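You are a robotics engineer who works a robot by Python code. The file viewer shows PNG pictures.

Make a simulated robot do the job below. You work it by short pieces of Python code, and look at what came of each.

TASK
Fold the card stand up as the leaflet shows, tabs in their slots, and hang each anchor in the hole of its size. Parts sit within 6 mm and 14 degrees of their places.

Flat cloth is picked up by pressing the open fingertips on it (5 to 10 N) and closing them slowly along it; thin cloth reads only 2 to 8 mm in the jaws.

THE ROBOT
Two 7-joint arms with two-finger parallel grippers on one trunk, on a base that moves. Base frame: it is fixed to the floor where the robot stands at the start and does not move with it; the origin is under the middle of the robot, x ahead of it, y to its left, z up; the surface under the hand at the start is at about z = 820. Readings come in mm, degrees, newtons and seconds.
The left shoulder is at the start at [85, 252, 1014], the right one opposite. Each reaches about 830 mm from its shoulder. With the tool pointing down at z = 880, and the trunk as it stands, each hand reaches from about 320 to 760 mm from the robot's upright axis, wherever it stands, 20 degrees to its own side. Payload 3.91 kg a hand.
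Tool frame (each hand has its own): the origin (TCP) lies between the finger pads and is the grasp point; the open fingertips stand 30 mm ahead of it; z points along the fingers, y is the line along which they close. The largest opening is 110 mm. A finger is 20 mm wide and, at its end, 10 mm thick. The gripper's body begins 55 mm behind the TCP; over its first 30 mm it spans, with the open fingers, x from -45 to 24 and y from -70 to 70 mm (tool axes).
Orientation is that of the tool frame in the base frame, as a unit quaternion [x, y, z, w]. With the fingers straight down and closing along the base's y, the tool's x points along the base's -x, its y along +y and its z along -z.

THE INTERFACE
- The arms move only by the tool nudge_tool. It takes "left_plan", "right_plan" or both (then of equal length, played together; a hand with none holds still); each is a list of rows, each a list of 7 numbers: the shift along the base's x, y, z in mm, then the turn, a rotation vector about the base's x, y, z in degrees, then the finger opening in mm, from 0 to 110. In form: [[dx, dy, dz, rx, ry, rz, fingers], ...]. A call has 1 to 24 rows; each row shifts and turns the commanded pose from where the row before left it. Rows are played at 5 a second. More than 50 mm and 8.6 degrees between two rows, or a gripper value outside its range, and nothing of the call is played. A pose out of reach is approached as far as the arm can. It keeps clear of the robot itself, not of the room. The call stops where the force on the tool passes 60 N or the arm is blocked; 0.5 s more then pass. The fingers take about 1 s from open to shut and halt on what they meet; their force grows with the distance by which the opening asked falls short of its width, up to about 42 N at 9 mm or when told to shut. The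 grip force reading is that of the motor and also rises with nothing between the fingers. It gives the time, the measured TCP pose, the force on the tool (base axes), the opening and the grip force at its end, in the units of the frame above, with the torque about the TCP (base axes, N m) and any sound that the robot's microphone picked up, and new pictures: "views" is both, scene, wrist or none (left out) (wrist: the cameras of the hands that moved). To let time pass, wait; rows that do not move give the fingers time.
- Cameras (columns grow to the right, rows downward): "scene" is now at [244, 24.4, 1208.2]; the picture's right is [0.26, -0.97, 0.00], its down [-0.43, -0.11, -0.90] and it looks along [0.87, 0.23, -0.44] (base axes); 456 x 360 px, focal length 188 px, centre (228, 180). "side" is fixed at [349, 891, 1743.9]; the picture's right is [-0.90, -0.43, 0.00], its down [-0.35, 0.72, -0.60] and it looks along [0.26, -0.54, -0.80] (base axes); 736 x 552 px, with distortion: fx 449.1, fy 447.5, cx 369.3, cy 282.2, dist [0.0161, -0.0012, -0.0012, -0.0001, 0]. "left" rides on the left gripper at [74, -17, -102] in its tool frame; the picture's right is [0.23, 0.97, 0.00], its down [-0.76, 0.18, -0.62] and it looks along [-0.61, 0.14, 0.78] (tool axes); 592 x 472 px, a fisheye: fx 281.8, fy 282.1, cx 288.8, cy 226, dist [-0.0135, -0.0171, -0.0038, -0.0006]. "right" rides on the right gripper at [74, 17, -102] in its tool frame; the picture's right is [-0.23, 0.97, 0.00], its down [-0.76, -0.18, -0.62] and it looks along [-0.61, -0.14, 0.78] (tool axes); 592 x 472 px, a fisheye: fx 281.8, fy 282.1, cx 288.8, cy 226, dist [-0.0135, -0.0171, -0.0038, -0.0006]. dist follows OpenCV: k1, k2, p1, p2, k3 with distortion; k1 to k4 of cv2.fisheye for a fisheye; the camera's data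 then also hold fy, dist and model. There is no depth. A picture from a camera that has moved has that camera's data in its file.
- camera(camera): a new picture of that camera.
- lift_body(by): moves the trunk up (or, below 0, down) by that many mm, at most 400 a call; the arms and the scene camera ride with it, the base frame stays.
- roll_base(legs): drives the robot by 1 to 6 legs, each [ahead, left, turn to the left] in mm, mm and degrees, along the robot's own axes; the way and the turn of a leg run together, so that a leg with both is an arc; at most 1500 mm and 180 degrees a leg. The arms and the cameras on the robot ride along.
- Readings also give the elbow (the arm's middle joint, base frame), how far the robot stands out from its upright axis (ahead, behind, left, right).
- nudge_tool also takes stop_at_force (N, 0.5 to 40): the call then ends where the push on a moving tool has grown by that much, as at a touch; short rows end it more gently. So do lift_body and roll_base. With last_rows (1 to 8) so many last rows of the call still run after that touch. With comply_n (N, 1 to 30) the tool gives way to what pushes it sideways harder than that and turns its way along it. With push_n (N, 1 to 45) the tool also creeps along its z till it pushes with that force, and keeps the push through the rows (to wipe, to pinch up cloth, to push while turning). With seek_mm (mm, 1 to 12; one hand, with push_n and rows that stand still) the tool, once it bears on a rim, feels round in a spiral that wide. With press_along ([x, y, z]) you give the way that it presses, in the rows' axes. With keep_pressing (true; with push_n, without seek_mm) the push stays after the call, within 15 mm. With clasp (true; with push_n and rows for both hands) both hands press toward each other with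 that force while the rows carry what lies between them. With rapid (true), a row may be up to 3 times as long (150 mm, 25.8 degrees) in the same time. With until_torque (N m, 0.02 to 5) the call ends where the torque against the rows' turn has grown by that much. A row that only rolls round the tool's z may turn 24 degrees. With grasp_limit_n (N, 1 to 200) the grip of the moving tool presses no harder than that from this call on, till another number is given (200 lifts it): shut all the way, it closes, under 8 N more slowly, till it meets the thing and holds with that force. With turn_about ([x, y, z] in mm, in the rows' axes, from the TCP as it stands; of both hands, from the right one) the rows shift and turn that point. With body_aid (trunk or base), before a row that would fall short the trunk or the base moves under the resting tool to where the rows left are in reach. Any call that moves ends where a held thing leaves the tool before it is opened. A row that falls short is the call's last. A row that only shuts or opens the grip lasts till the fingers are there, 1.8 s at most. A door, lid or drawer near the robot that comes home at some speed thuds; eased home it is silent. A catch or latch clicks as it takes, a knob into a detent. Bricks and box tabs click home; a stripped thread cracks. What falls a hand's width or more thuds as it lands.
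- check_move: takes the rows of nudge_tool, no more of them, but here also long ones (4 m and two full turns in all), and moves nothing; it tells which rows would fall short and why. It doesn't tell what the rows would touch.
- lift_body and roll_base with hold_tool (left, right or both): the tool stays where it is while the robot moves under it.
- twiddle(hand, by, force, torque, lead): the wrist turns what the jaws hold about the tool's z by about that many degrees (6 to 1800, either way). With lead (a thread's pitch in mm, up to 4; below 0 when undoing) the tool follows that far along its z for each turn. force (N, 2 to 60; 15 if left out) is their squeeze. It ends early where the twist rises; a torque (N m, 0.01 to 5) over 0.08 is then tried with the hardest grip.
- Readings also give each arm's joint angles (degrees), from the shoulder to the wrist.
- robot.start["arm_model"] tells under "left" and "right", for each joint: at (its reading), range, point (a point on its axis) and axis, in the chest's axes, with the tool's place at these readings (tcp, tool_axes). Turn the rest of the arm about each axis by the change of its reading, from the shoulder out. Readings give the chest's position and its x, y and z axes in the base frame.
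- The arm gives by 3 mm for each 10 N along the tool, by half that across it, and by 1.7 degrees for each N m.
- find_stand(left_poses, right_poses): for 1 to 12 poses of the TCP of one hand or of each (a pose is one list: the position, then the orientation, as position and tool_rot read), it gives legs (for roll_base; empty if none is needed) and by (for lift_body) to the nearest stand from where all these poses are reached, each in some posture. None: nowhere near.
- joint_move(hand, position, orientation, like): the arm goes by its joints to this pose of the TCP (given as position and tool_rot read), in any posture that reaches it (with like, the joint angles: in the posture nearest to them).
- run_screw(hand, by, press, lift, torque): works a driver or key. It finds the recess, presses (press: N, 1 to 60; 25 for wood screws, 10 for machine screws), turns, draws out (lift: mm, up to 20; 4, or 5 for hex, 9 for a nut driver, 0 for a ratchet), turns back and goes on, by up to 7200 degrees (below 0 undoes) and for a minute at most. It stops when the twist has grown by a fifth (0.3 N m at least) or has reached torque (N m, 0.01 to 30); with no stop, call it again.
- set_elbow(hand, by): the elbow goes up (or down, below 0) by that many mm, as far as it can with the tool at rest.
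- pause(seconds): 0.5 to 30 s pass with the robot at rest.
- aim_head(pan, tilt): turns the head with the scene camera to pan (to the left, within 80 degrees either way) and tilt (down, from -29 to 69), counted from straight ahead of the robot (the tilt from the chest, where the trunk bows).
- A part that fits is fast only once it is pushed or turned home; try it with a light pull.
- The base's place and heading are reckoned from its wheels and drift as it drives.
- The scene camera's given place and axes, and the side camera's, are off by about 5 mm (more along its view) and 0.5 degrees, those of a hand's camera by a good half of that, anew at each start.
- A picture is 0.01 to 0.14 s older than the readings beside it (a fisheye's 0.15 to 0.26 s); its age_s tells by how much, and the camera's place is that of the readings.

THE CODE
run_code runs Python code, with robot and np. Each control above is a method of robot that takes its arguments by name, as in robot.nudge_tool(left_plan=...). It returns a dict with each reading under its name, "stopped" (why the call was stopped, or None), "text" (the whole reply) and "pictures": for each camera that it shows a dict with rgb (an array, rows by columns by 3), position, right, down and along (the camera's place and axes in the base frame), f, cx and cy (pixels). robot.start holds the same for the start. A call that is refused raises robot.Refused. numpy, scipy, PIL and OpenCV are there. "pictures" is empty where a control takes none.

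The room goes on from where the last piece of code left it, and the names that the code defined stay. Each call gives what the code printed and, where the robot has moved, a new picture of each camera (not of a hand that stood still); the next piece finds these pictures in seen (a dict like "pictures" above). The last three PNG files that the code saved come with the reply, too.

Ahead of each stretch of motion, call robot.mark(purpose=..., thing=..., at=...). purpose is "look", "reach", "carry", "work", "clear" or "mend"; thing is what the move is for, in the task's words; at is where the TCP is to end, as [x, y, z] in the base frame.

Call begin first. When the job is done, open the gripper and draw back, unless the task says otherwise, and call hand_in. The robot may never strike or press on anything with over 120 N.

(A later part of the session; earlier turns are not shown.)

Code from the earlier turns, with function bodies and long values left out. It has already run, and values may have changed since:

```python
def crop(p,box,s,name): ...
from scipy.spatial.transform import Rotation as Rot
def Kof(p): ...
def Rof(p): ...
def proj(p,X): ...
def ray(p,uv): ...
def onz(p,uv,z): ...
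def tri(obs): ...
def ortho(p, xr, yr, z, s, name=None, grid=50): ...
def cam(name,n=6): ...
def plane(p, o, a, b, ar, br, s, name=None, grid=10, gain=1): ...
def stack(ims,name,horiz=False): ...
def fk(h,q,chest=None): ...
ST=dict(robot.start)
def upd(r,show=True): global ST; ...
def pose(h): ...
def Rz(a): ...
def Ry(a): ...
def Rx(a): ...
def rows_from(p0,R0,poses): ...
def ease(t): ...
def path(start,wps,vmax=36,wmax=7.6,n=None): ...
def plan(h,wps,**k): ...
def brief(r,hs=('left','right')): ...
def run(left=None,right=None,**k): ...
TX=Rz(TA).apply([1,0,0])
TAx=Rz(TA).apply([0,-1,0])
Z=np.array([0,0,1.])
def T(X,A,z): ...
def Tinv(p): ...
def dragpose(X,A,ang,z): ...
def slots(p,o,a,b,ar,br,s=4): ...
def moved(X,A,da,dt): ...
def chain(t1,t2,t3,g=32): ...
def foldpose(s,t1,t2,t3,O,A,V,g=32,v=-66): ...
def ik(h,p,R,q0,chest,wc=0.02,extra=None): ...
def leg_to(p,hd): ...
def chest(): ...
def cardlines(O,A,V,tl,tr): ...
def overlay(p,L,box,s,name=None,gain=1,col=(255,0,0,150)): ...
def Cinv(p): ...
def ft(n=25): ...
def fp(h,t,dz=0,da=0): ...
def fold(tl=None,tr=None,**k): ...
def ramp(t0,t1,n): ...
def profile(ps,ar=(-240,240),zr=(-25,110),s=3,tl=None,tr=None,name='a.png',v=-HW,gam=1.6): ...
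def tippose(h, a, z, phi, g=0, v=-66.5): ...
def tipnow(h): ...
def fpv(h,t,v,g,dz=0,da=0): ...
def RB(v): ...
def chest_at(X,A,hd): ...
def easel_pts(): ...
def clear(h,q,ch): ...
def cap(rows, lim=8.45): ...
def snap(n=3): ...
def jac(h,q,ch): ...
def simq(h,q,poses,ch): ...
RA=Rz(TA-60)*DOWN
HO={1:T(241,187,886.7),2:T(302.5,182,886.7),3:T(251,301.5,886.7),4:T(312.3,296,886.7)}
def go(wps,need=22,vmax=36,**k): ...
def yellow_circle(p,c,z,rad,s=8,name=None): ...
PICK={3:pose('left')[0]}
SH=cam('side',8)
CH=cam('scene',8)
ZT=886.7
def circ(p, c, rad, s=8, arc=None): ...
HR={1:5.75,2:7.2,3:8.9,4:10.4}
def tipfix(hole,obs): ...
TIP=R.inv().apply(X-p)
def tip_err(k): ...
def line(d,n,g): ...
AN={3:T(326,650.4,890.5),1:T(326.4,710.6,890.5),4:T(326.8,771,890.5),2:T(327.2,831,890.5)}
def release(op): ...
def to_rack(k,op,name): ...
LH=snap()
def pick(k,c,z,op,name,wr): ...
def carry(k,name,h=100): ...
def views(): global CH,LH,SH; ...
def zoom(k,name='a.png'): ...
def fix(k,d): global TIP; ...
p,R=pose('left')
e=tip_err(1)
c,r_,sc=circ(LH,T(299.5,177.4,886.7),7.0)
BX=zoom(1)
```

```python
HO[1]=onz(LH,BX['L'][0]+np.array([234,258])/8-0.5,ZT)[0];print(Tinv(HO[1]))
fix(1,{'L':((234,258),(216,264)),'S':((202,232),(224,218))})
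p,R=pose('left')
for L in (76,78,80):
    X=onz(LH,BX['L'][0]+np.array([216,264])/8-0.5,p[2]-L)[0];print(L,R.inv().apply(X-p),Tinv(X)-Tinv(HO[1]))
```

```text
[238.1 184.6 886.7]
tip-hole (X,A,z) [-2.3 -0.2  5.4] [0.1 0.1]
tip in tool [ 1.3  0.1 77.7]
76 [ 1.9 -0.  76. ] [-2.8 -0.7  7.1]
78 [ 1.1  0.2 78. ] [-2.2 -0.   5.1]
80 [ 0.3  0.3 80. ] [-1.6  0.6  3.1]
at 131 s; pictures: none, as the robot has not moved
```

```python
def feed(k,d):
    p,R=pose('left');zs=PICK[k][2]-3.6;dist=p[2]-zs
    rows=[[float(d[0]),float(d[1]),-1,0,0,0,0],[0,0,-1.5,0,0,0,0],[0,0,-2.5,0,0,0,0],[0,0,-3,0,0,0,0]]
    n=int(np.ceil((dist-8-4)/5));rows+=[[0,0,-float(dist-12)/n,0,0,0,0]]*n+[[0,0,-1.5,0,0,0,0]]*4
    r=run(left=rows,stop_at_force=3);left=pose('left')[0][2]-zs;print('left to seat',round(left,1),Tinv(pose('left')[0]));return left
lf=feed(1,1.8*TX-0.2*TAx)
if lf<1.8:
    release(25);r=to_rack(4,40,'anchor (largest)')
    LH=snap();c,r_=yellow_circle(LH,AN[4],893.5,19);print(Tinv(c),r_)
    plane(LH,T(0,0,893.5),TAx,TX,(680,880),(280,380),6,'a.png',gain=1.4)
```

```text
t 132.2 stopped: stopped in row 6 (left hand): the force on the tool changed by as much as was asked; the commanded pose now lies on the row's line, as far along as the tool got
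left [430.9, 475.6, 960.4] [0.37, 0.929, 0.0, 0.0] F [0.0, 1.0, -0.2] M [-0.01, 0.0, 0.01] w 11.8 21.9 q [115.0, 106.3, -119.1, 91.9, 84.9, -77.1, -51.0] elbow [140.4, 408.4, 1221.4]
  >> left joints allow a turn about the tool's z of: [120.0, -220.0]
  >> stopped in row 6 (left hand): the force on the tool changed by as much as was asked; the commanded pose now lies on the row's line, as far along as the tool got
left to seat 39.9 [238.1 184.6 960.4]
at 132 s; pictures: scene, left, side
```

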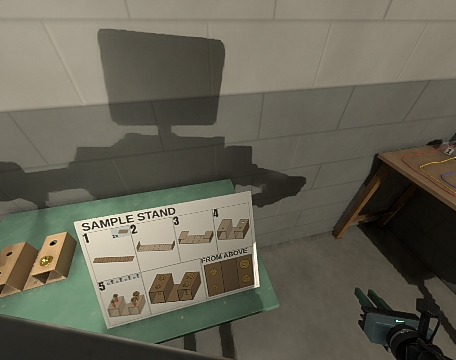

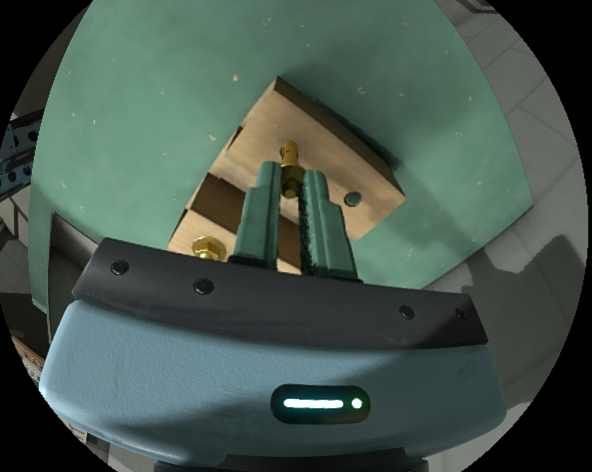

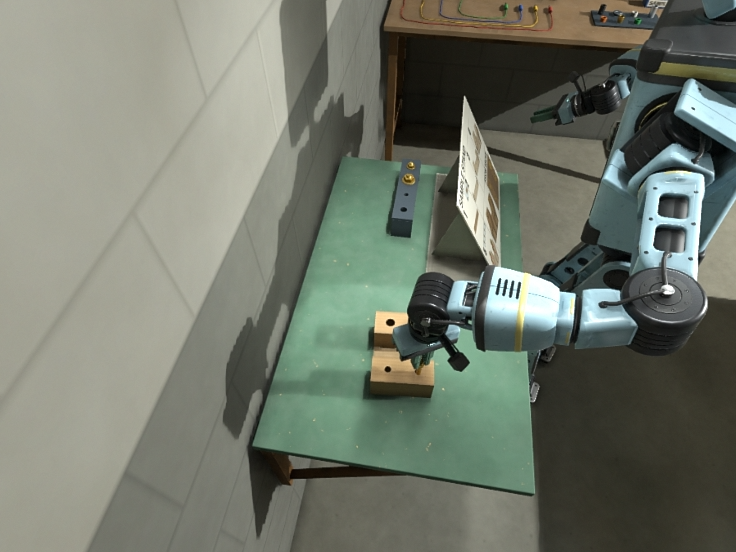

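```python
views();c,r_,sc=circ(LH,T(299.5,177.4,886.7),7.0);print(Tinv(c));BX=zoom(1)
h1=c+(T(238.6,184,ZT)-T(300.1,178.6,ZT));print(Tinv(h1),(proj(LH,h1)[0]-BX['L'][0]+0.5)*8)
p,R=pose('left');print('hole in tool',R.inv().apply(h1-p))
th=np.linspace(0,2*np.pi,25);ring=[h1+5.75*(np.cos(t)*TX+np.sin(t)*TAx) for t in th]
stack([overlay(LH,L_,(265,130,315,205),12,gain=1.4) for L_ in ([],list(zip(ring[:-1],ring[1:])))],'b.png',True)
```

```text
[302.1 179.6 886.7]
[240.6 185.  886.7] [264.9 264.8]
hole in tool [-1.6  2.  73.7]
at 132 s; pictures: a.png, b.png
```

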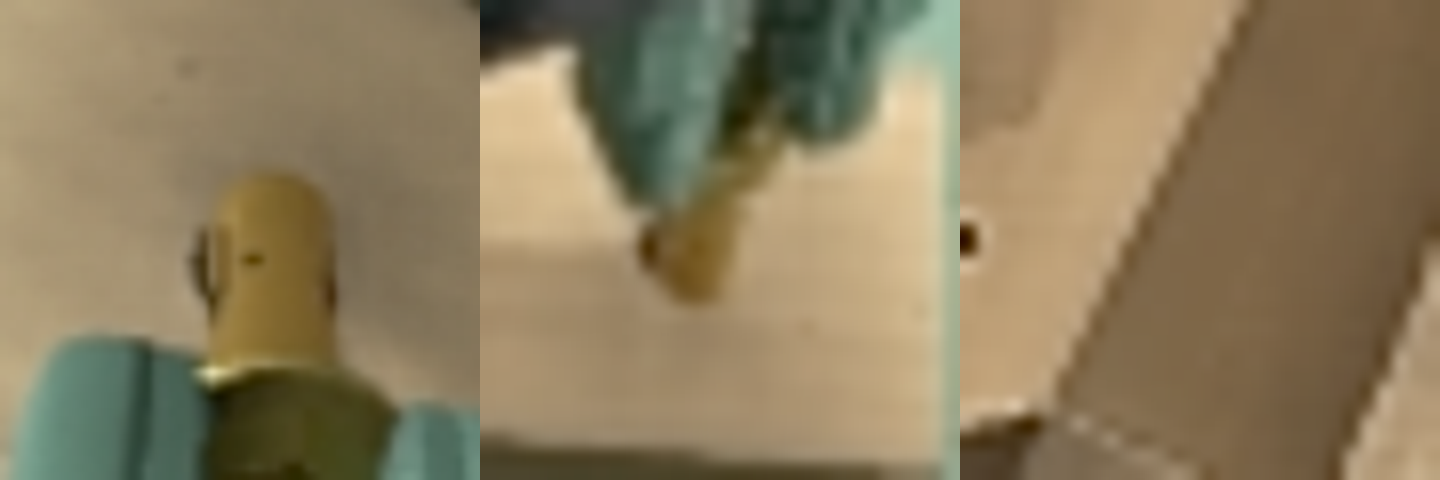

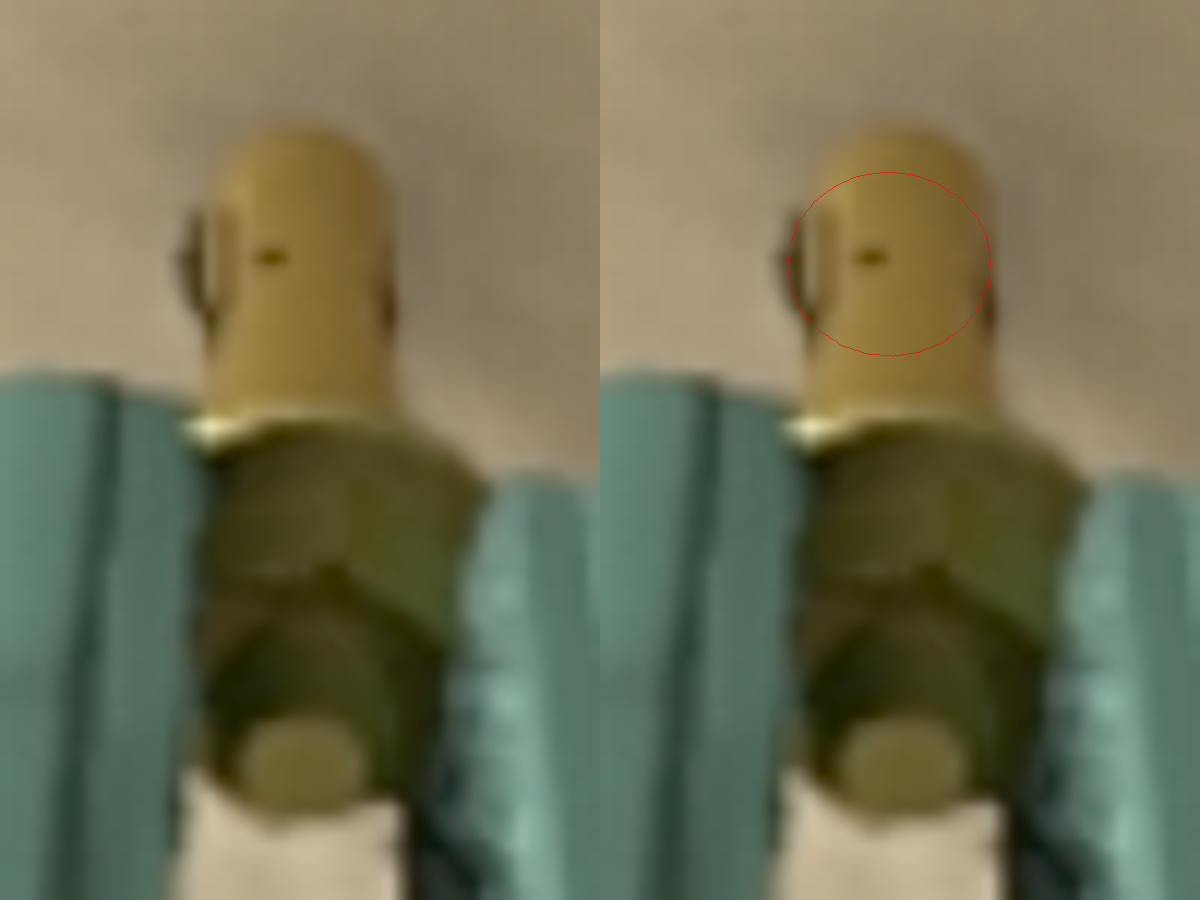

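```python
b=np.array([265,130]);hc=onz(LH,b+np.array([281,263])/12-0.5,ZT)[0];tc=onz(LH,b+np.array([302,207])/12-0.5,ZT)[0]
p,R=pose('left');TIP=R.inv().apply(tc-p);HO[1]=hc;print('tip',TIP,'to hole (tool)',R.inv().apply(hc-tc))
R2=R*Rot.from_euler('y',-3.5,degrees=True);print('axis now',R2.apply([3,0,41])/41*100)
p2=hc+1.5*Z-R2.apply(TIP);print(p2-p)
robot.mark(purpose='mend',thing='anchor (smallest)',at=p2.tolist())
r=run(left=rows_from(p,R,[(p+1.5*Z,R,0)]+path((p+1.5*Z,R,0),[(p2,R2,0)],n=3)));print(tip_err(1))
views();BX=zoom(1)
```

```text
tip [ 2.1  1.8 73.7] to hole (tool) [-3.6 -0.4  0. ]
axis now [  -0.9    0.8 -100.3]
[-0.9  0.3  1.5]
t 133.4 stopped: None
left [431.2, 474.7, 962.7] [0.367, 0.93, -0.01, 0.029] F [0.1, 0.1, 0.4] M [0.02, 0.0, 0.01] w 11.8 21.7 q [115.6, 107.9, -118.6, 92.0, 87.0, -75.8, -52.7] elbow [130.5, 408.4, 1221.2]
  >> left joints allow a turn about the tool's z of: [120.0, -220.0]
[ 1.3 -1.1  2.3]
at 133 s; pictures: scene, left, side, a.png
```

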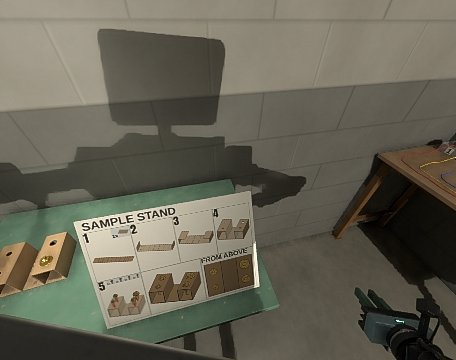

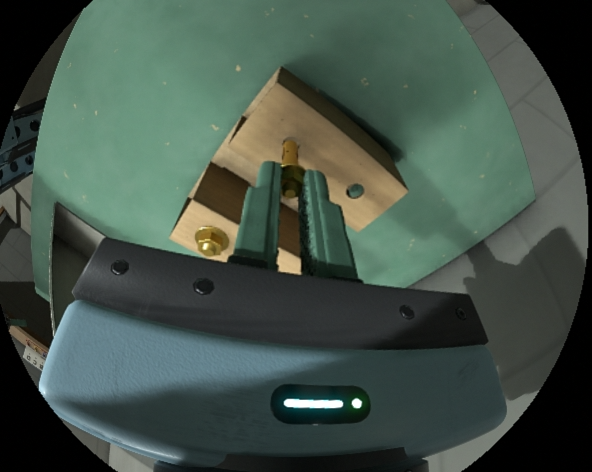

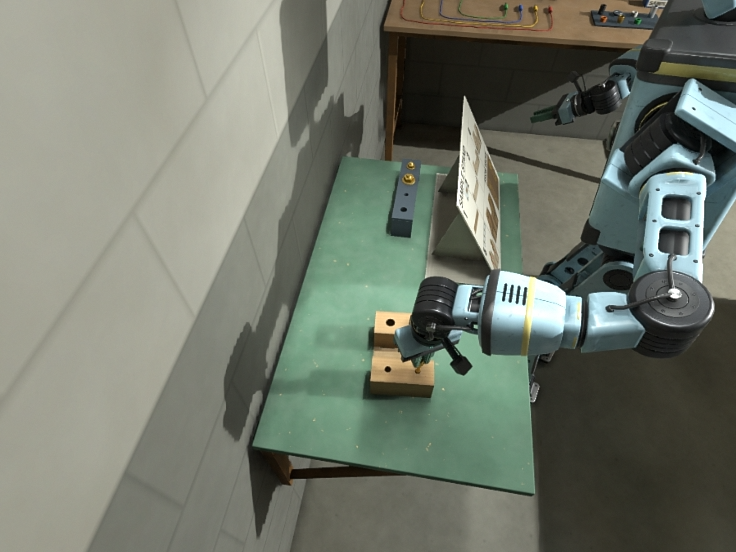

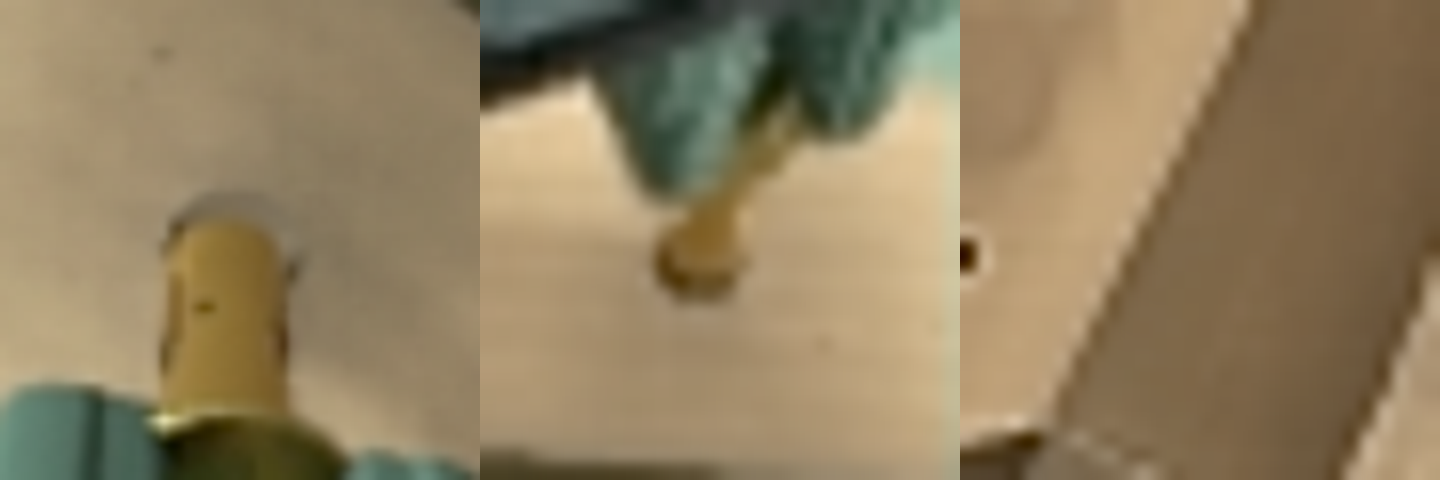

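```python
robot.mark(purpose='carry',thing='anchor (smallest)',at=(HO[1]+34*Z).tolist())
lf=feed(1,[-0.4,0.6])
if lf<1.8:
    release(25);r=to_rack(4,40,'anchor (largest)')
    LH=snap();c,r_=yellow_circle(LH,AN[4],893.5,19);print(Tinv(c),r_)
    plane(LH,T(0,0,893.5),TAx,TX,(680,880),(280,380),6,'a.png',gain=1.4)
```

```text
t 136.7 stopped: None
left [431.1, 476.4, 918.9] [0.367, 0.93, -0.01, 0.029] F [0.4, -1.0, 1.7] M [0.0, 0.0, 0.01] w 11.8 21.8 q [113.5, 104.9, -125.9, 88.6, 89.4, -66.3, -53.5] elbow [143.1, 409.7, 1224.9]
  >> left joints allow a turn about the tool's z of: [110.0, -220.0]
left to seat -1.6 [238.5 183.9 918.9]
t 137.3 stopped: None
left [430.4, 476.1, 919.0] [0.367, 0.93, -0.009, 0.03] F [-0.8, -0.2, -0.8] M [0.01, 0.03, 0.0] w 25.5 0.1 q [113.4, 104.8, -126.1, 88.6, 89.4, -66.1, -53.5] elbow [143.1, 409.7, 1224.9]
  >> left joints allow a turn about the tool's z of: [110.0, -220.0]
rows 23 min clearance (38, 'hand') end [ 100.8   23.4 -114.9   75.4   98.7  -67.5   11.5]
t 142.4 stopped: None
left [682.8, -60.6, 952.1] [0.369, 0.93, -0.004, 0.001] F [0.5, 0.2, -0.7] M [0.03, -0.02, 0.02] w 40.0 0.1 q [101.1, 23.6, -115.7, 75.7, 99.5, -66.7, 11.3] elbow [492.8, 155.6, 1258.5]
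  >> left joints allow a turn about the tool's z of: [180.0, -170.0]
at [326.3 770.4 952.1] aim [326.8 771.  952.5] clear (40, 'hand')
[328.2 769.6 893.5] 19.084089253287885
at 142 s; pictures: scene, left, side, a.png
```

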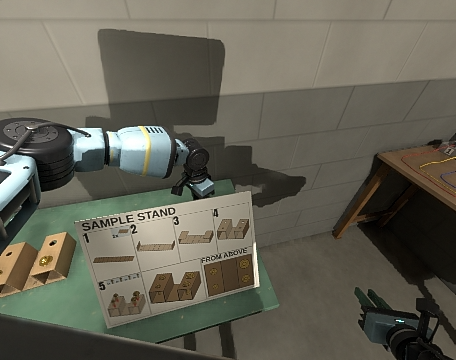

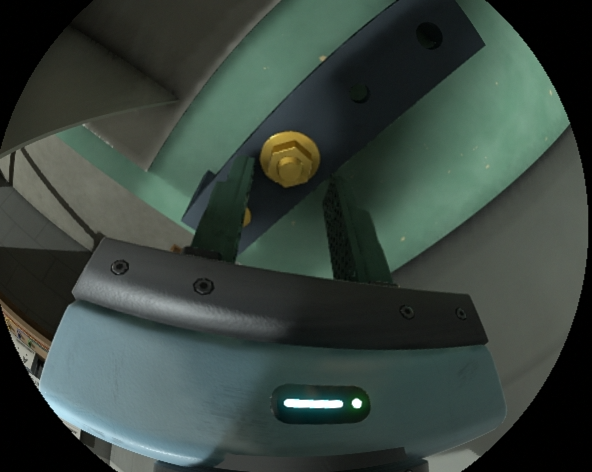

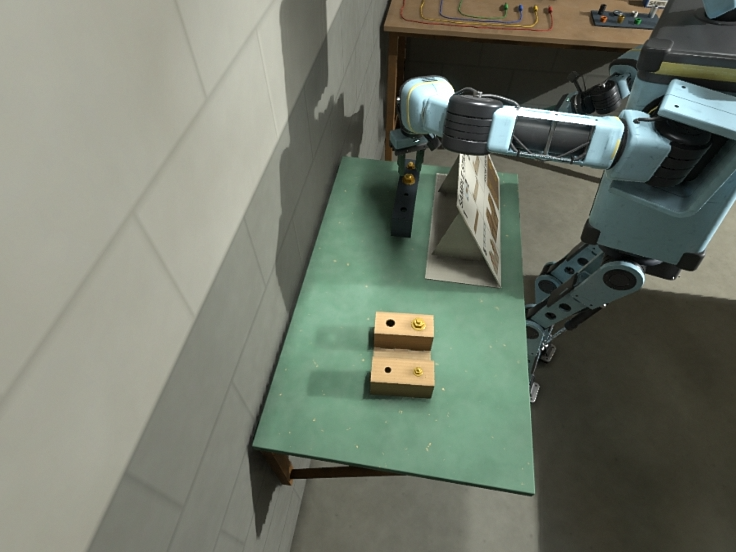

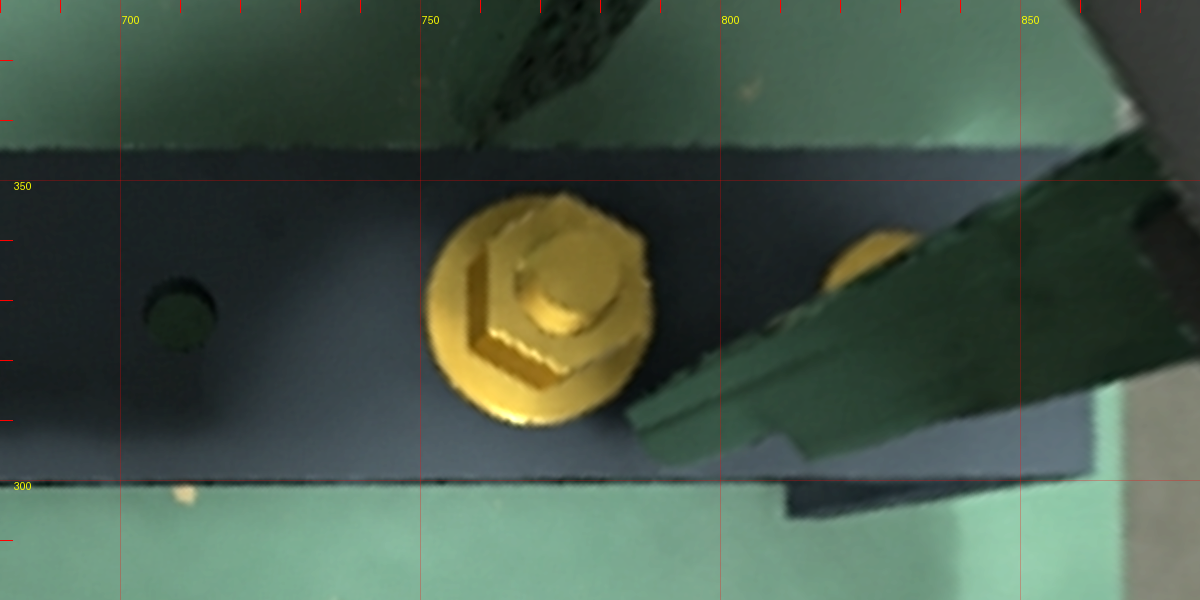

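```python
def carry(k,name,h,up):
    p,R=pose('left')
    robot.mark(purpose='carry',thing=name,at=(HO[k]+36*Z).tolist())
    r=run(left=line([0,0,up],7,0))
    if r['stopped']:return r
    z=p[2]+up+10
    return go([(np.r_[(p+10*TX-45*TAx)[:2],z],RA,0),(T(352,560,z),RA,0),(T(342,430,z),RA,0),(HO[k]+h*Z,RA,0)],vmax=38)
if pick(4,c,926.5,40,'anchor (largest)',(21,28)):
    r=carry(4,'anchor (largest)',108,68);views()
    for k in (2,4):
        c,r_,sc=circ(LH,HO[k],HR[k]);print(k,Tinv(c),r_,round(float(sc),1));HO[k]=c
    BX=zoom(4)
```

```text
(41, 'hand')
t 143.9 stopped: None
left [686.2, -58.3, 927.6] [0.37, 0.929, 0.0, -0.001] F [-0.4, 0.8, 0.9] M [0.03, -0.01, -0.01] w 40.0 0.1 q [98.1, 22.4, -116.0, 72.9, 98.0, -65.3, 10.5] elbow [494.6, 149.7, 1242.5]
  >> left joints allow a turn about the tool's z of: [180.0, -170.0]
[330.2 769.2 927.6]
t 145.1 stopped: None
left [684.7, -59.3, 927.3] [0.373, 0.928, 0.0, -0.001] F [-0.4, -1.0, -0.3] M [0.0, -0.02, -0.03] w 24.4 24.1 q [98.2, 22.4, -116.0, 73.2, 97.9, -65.2, 10.4] elbow [494.6, 149.7, 1242.5]
  >> left joints allow a turn about the tool's z of: [180.0, -170.0]
t 146.9 stopped: None
left [685.8, -59.0, 995.8] [0.373, 0.928, 0.001, 0.0] F [-0.3, 0.9, -2.3] M [0.02, -0.01, 0.01] w 24.0 25.0 q [105.1, 24.6, -114.1, 77.4, 101.2, -71.0, 10.9] elbow [495.2, 161.1, 1280.0]
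  >> left joints allow a turn about the tool's z of: [180.0, -170.0]
rows 17 min clearance (40, 'hand') end [ 117.9   89.8 -121.8   92.9   89.4  -77.9  -35.2]
t 150.5 stopped: None
left [530.8, 392.0, 994.6] [0.369, 0.929, 0.0, -0.001] F [-0.6, -0.1, -1.0] M [0.0, -0.01, 0.0] w 24.0 24.2 q [114.4, 90.0, -118.4, 93.1, 89.3, -77.9, -34.9] elbow [229.4, 406.0, 1248.8]
  >> left joints allow a turn about the tool's z of: [130.0, -200.0]
at [309.9 293.3 994.6] aim [310.3 292.8 994.7] clear (120, 'hand')
2 [299.9 176.  886.7] 7.2 6.6
4 [310.7 290.  886.7] 10.4 3.4
at 151 s; pictures: scene, left, side, a.png
```

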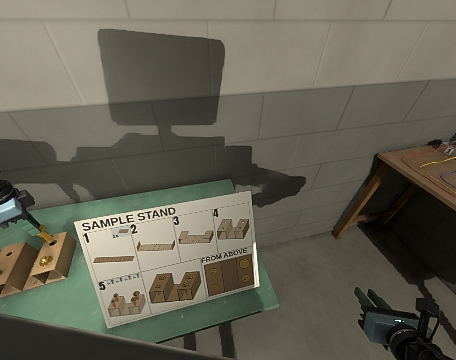

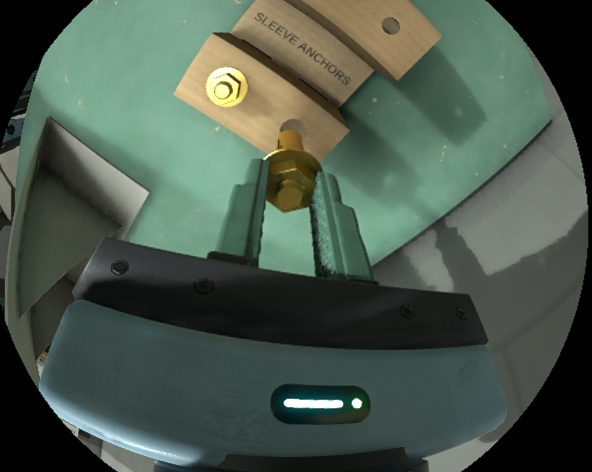

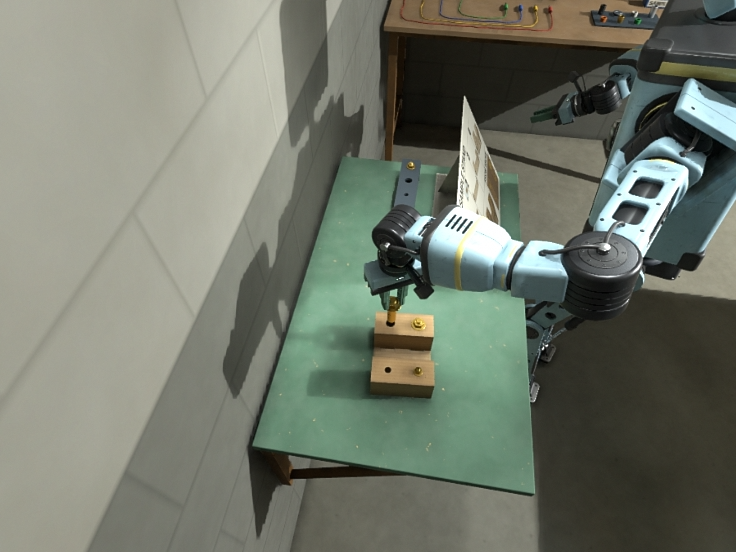

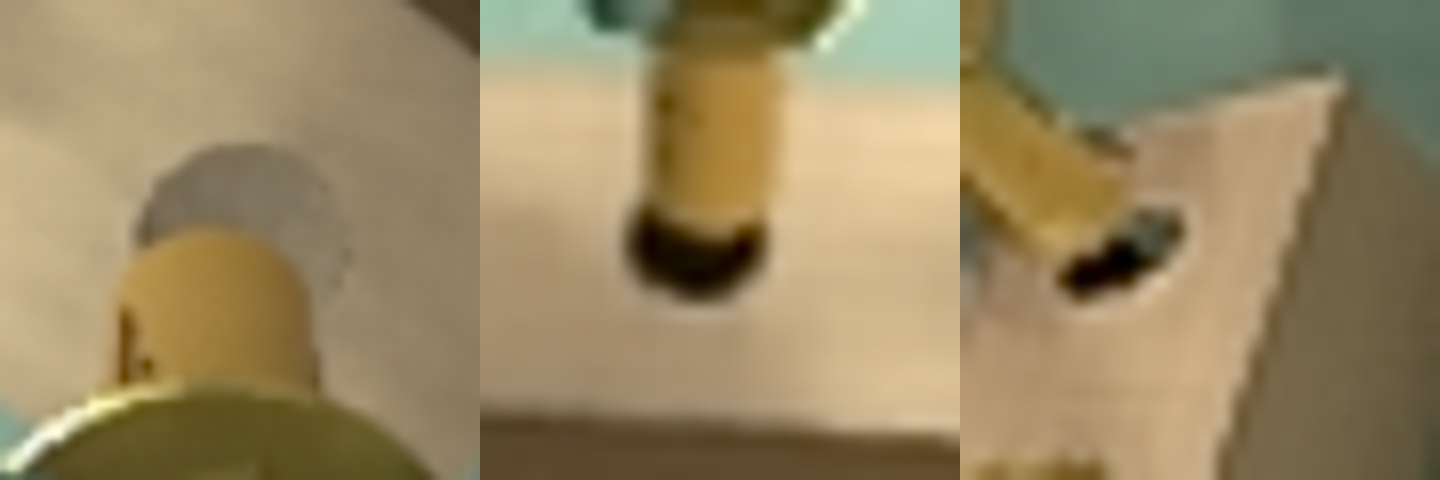

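```python
fix(4,{'L':((242,241),(212,316)),'S':((218,245),(228,175)),'C':((158,250),(126,216))})
e=tip_err(4)
r=run(left=line([-e[0],-e[1],4-e[2]],4,0));print('err',tip_err(4))
views();BX=zoom(4)
```

```text
tip-hole (X,A,z) [-0.8  3.  14.3] [0.8 0.5 0.7]
tip in tool [ 0.1  0.2 93.6]
t 151.6 stopped: None
left [530.0, 396.2, 984.0] [0.369, 0.929, 0.0, -0.001] F [-0.6, 0.0, -2.4] M [0.01, -0.04, 0.01] w 24.0 24.1 q [113.0, 89.6, -119.0, 92.1, 89.5, -75.9, -35.7] elbow [232.5, 406.3, 1247.4]
  >> left joints allow a turn about the tool's z of: [130.0, -200.0]
err [-0.7  1.1  3.7]
at 152 s; pictures: scene, left, side, a.png
```

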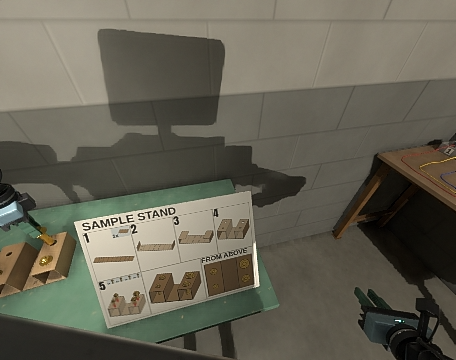

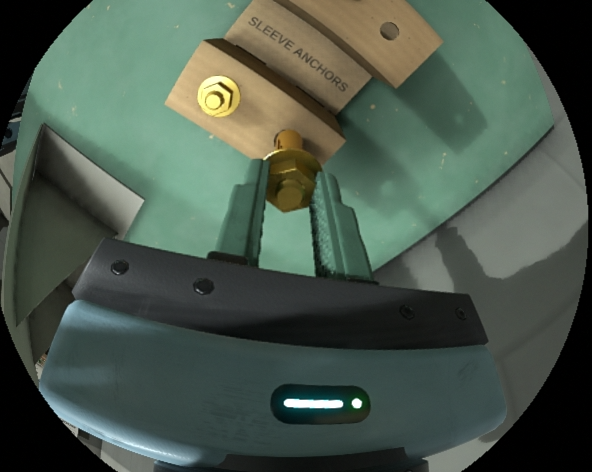

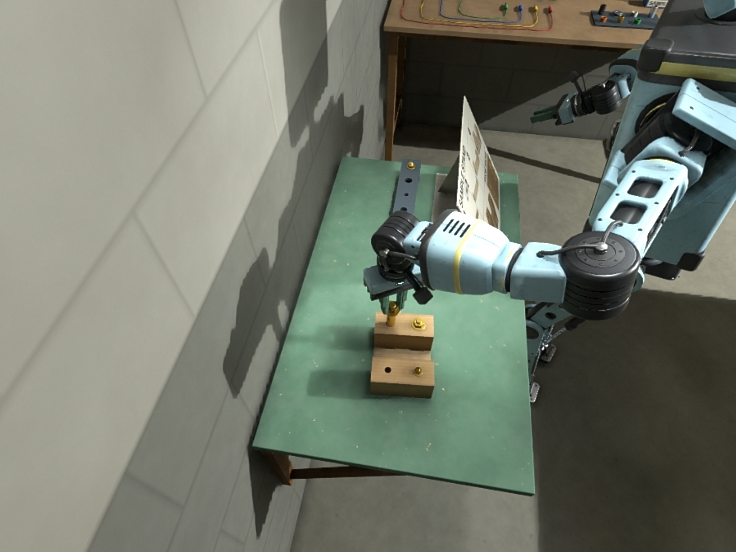

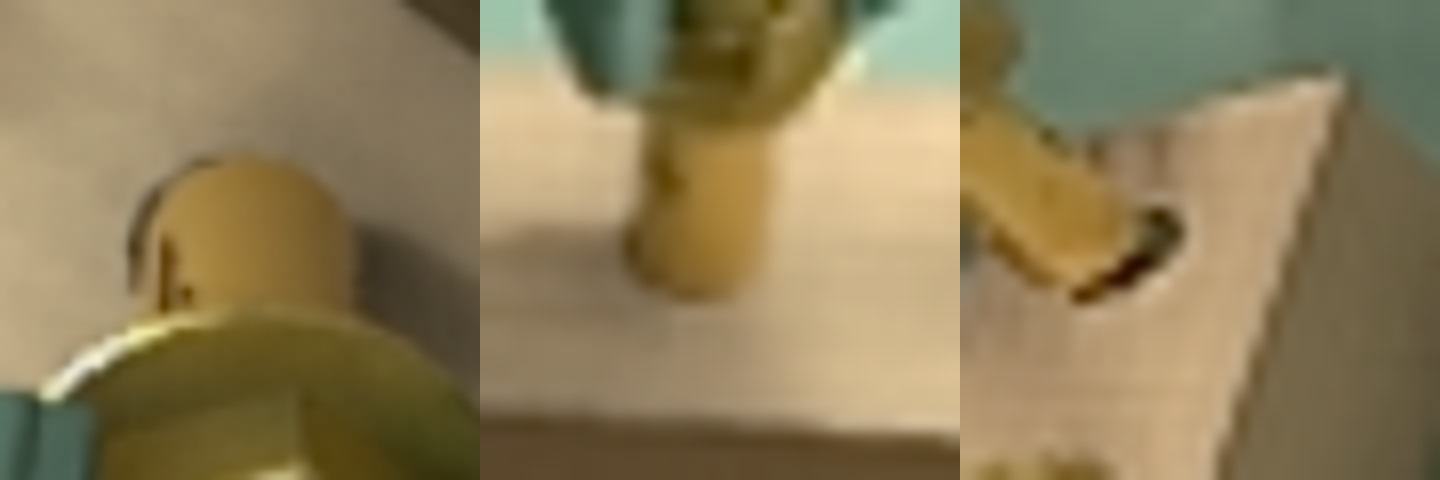

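```python
fix(4,{'L':((240,257),(252,245)),'S':((218,245),(220,248)),'C':((158,250),(138,246))})
e=tip_err(4);print(e)
lf=feed(4,-0.85*e)
if lf<1.8:
    release(38);r=to_rack(2,32,'anchor (second smallest)')
    LH=snap();c,r_=yellow_circle(LH,AN[2],893,13);print(Tinv(c),r_)
    plane(LH,T(0,0,893),TAx,TX,(700,900),(280,380),6,'a.png',gain=1.4)
```

```text
tip-hole (X,A,z) [-0.4 -2.2  2.6] [0.3 0.1 0.3]
tip in tool [ 0.9  0.6 94.7]
[-1.   1.9  2.6]
t 155.7 stopped: None
left [531.5, 394.9, 922.0] [0.369, 0.929, 0.001, -0.001] F [0.5, 1.0, -0.3] M [0.05, -0.04, 0.0] w 24.0 24.0 q [104.8, 85.2, -122.6, 88.3, 91.2, -64.0, -35.6] elbow [251.2, 401.1, 1244.1]
  >> left joints allow a turn about the tool's z of: [130.0, -200.0]
left to seat -1.7 [311.4 290.7 922. ]
t 156.3 stopped: None
left [531.4, 395.0, 921.5] [0.369, 0.929, 0.001, -0.001] F [-0.1, -0.1, 0.3] M [0.0, -0.01, -0.01] w 38.4 0.1 q [104.6, 85.2, -122.5, 88.2, 91.3, -64.0, -35.6] elbow [253.6, 401.1, 1247.7]
  >> left joints allow a turn about the tool's z of: [130.0, -200.0]
rows 21 min clearance (39, 'hand') end [  97.3   13.5 -111.    63.2   99.1  -70.7   10. ]
t 160.9 stopped: None
left [701.0, -118.9, 952.9] [0.368, 0.93, 0.001, 0.001] F [-0.4, 0.0, 0.4] M [-0.03, 0.02, 0.01] w 32.3 0.0 q [96.2, 13.7, -108.9, 63.2, 97.0, -71.9, 10.5] elbow [506.4, 100.0, 1234.5]
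  >> left joints allow a turn about the tool's z of: [180.0, -160.0]
at [327.1 831.5 952.9] aim [327.2 831.  952.5] clear (39, 'hand')
[327.1 831.9 893. ] 12.913047178233017
at 161 s; pictures: scene, left, side, a.png
```

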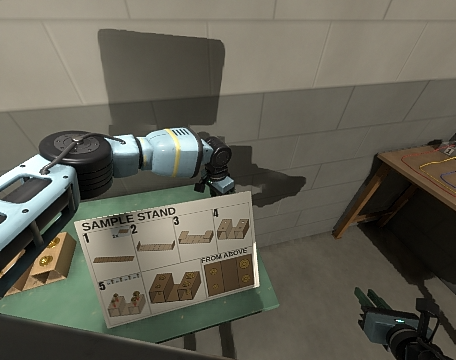

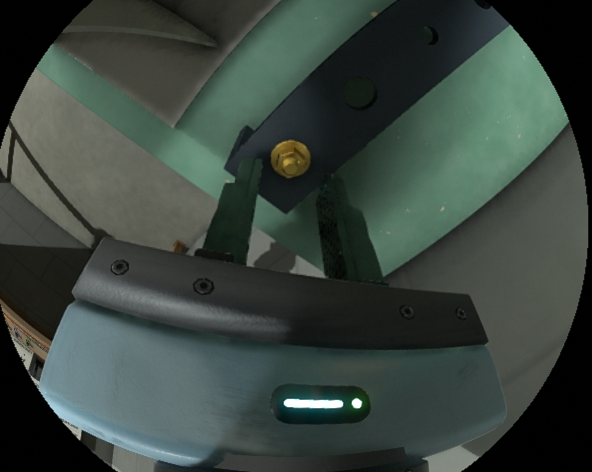

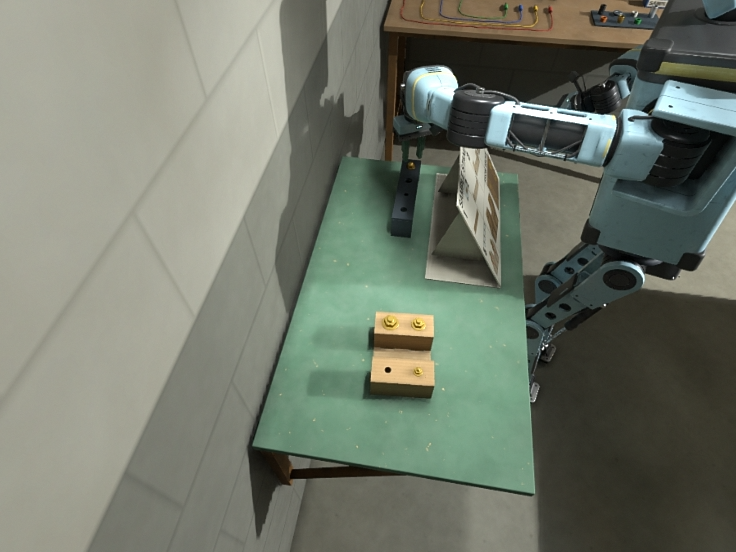

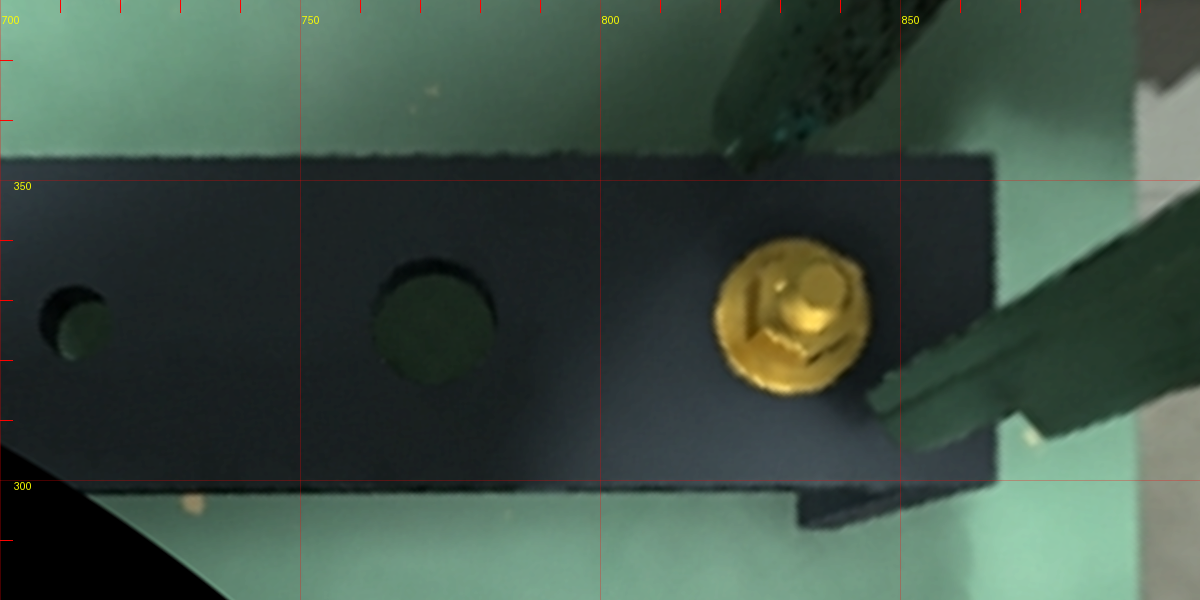

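```python
if pick(2,c,925.3,31,'anchor (second smallest)',(14,20)):
    r=carry(2,'anchor (second smallest)',94,58);views()
    c,r_,sc=circ(LH,HO[2],HR[2]);print(Tinv(c),r_,round(float(sc),1));HO[2]=c
    BX=zoom(2)
```

```text
(40, 'hand')
t 162.5 stopped: None
left [700.9, -120.3, 925.2] [0.368, 0.93, 0.001, 0.001] F [-0.1, -0.5, 0.8] M [-0.04, 0.03, 0.01] w 32.3 0.1 q [93.3, 12.7, -109.1, 60.7, 95.5, -70.1, 9.6] elbow [503.7, 89.7, 1216.0]
  >> left joints allow a turn about the tool's z of: [180.0, -160.0]
[326.6 832.8 925.2]
t 163.7 stopped: None
left [701.4, -120.6, 925.4] [0.368, 0.93, 0.001, -0.003] F [0.0, -1.1, 0.2] M [0.01, 0.0, 0.02] w 15.8 24.8 q [93.1, 12.4, -108.9, 59.9, 95.9, -70.5, 9.1] elbow [501.5, 93.9, 1219.0]
  >> left joints allow a turn about the tool's z of: [180.0, -160.0]
t 165.5 stopped: None
left [701.7, -120.8, 983.3] [0.368, 0.93, 0.0, -0.004] F [0.4, -0.2, -1.1] M [-0.02, -0.01, 0.02] w 15.7 25.6 q [99.2, 14.4, -107.7, 64.7, 98.5, -74.9, 10.7] elbow [503.0, 103.3, 1251.8]
  >> left joints allow a turn about the tool's z of: [180.0, -160.0]
rows 24 min clearance (38, 'hand') end [ 109.4   94.8 -114.9   77.3   92.2  -76.2  -55.9]
t 170.8 stopped: None
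left [486.0, 501.7, 982.5] [0.373, 0.928, 0.001, 0.004] F [0.4, -0.1, -0.5] M [-0.02, -0.01, 0.04] w 15.7 24.8 q [107.8, 95.2, -113.0, 77.8, 92.3, -76.1, -56.1] elbow [201.0, 408.3, 1240.8]
  >> left joints allow a turn about the tool's z of: [110.0, -220.0]
at [298.3 175.3 982.5] aim [299.9 176.  980.7] clear (232, 'hand')
[302.5 178.2 886.7] 7.6000000000000005 4.2
at 171 s; pictures: scene, left, side, a.png
```

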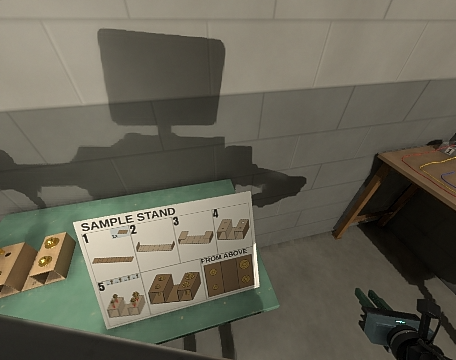

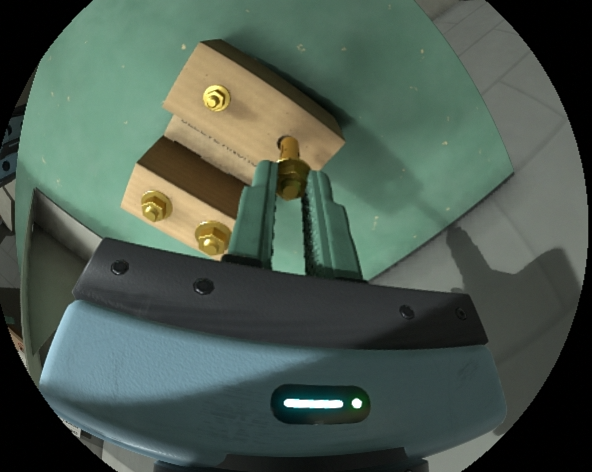

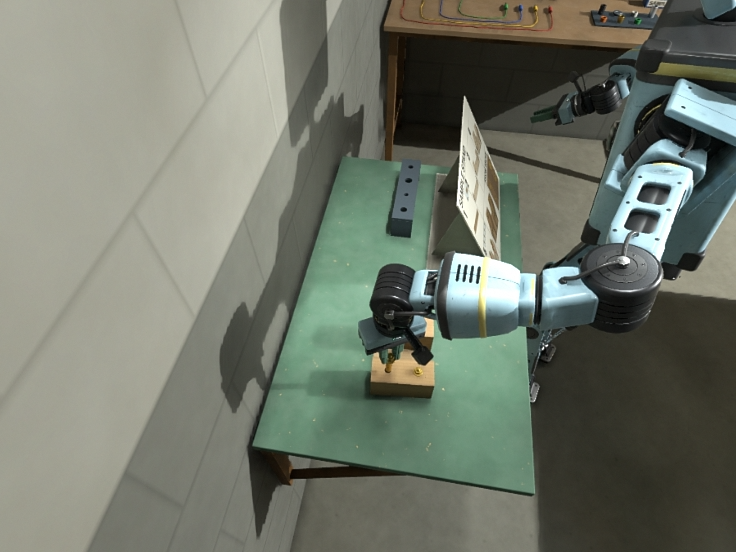

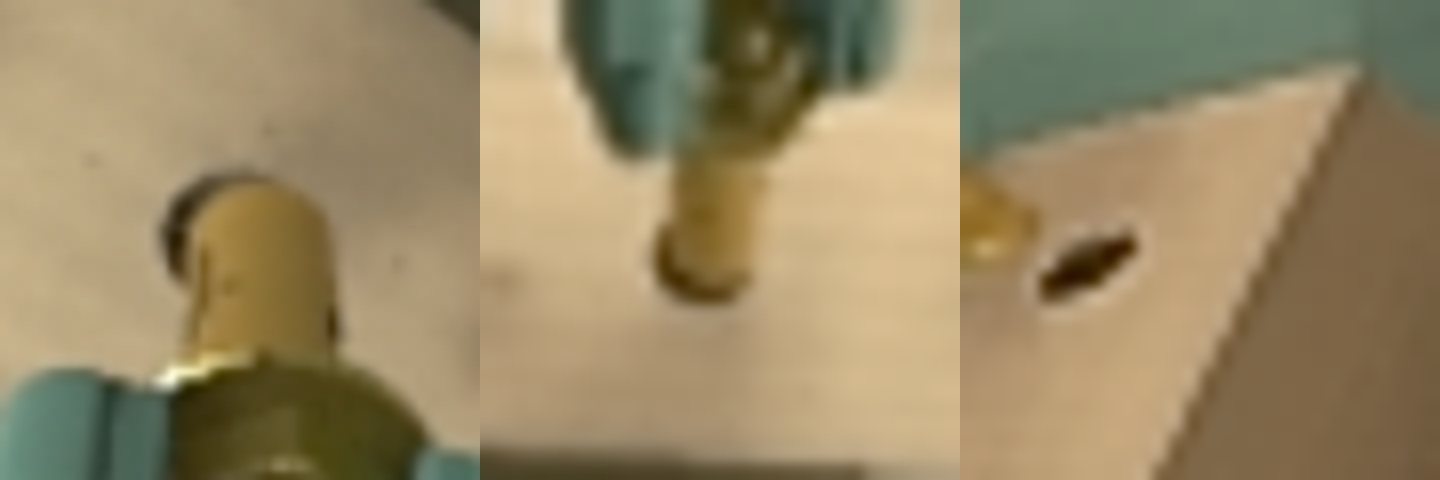

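```python
fix(2,{'L':((238,242),(261,243)),'S':((222,262),(231,246)),'C':((128,268),(42,238))})
e=tip_err(2)
r=run(left=line([-0.9*e[0],-0.9*e[1],4-e[2]],4,0));print('err',tip_err(2))
views();BX=zoom(2)
```

```text
tip-hole (X,A,z) [-1.2 -4.8 14.1] [1.2 0.3 1. ]
tip in tool [ 0.8  3.1 81.8]
t 171.9 stopped: None
left [490.7, 498.8, 970.6] [0.373, 0.928, 0.0, 0.003] F [0.0, -0.4, 0.1] M [0.02, -0.03, -0.02] w 15.7 25.1 q [106.5, 94.2, -114.2, 77.5, 93.1, -73.8, -55.7] elbow [204.4, 408.9, 1241.3]
  >> left joints allow a turn about the tool's z of: [110.0, -220.0]
err [1.9 1.2 2.1]
at 172 s; pictures: scene, left, side, a.png
```

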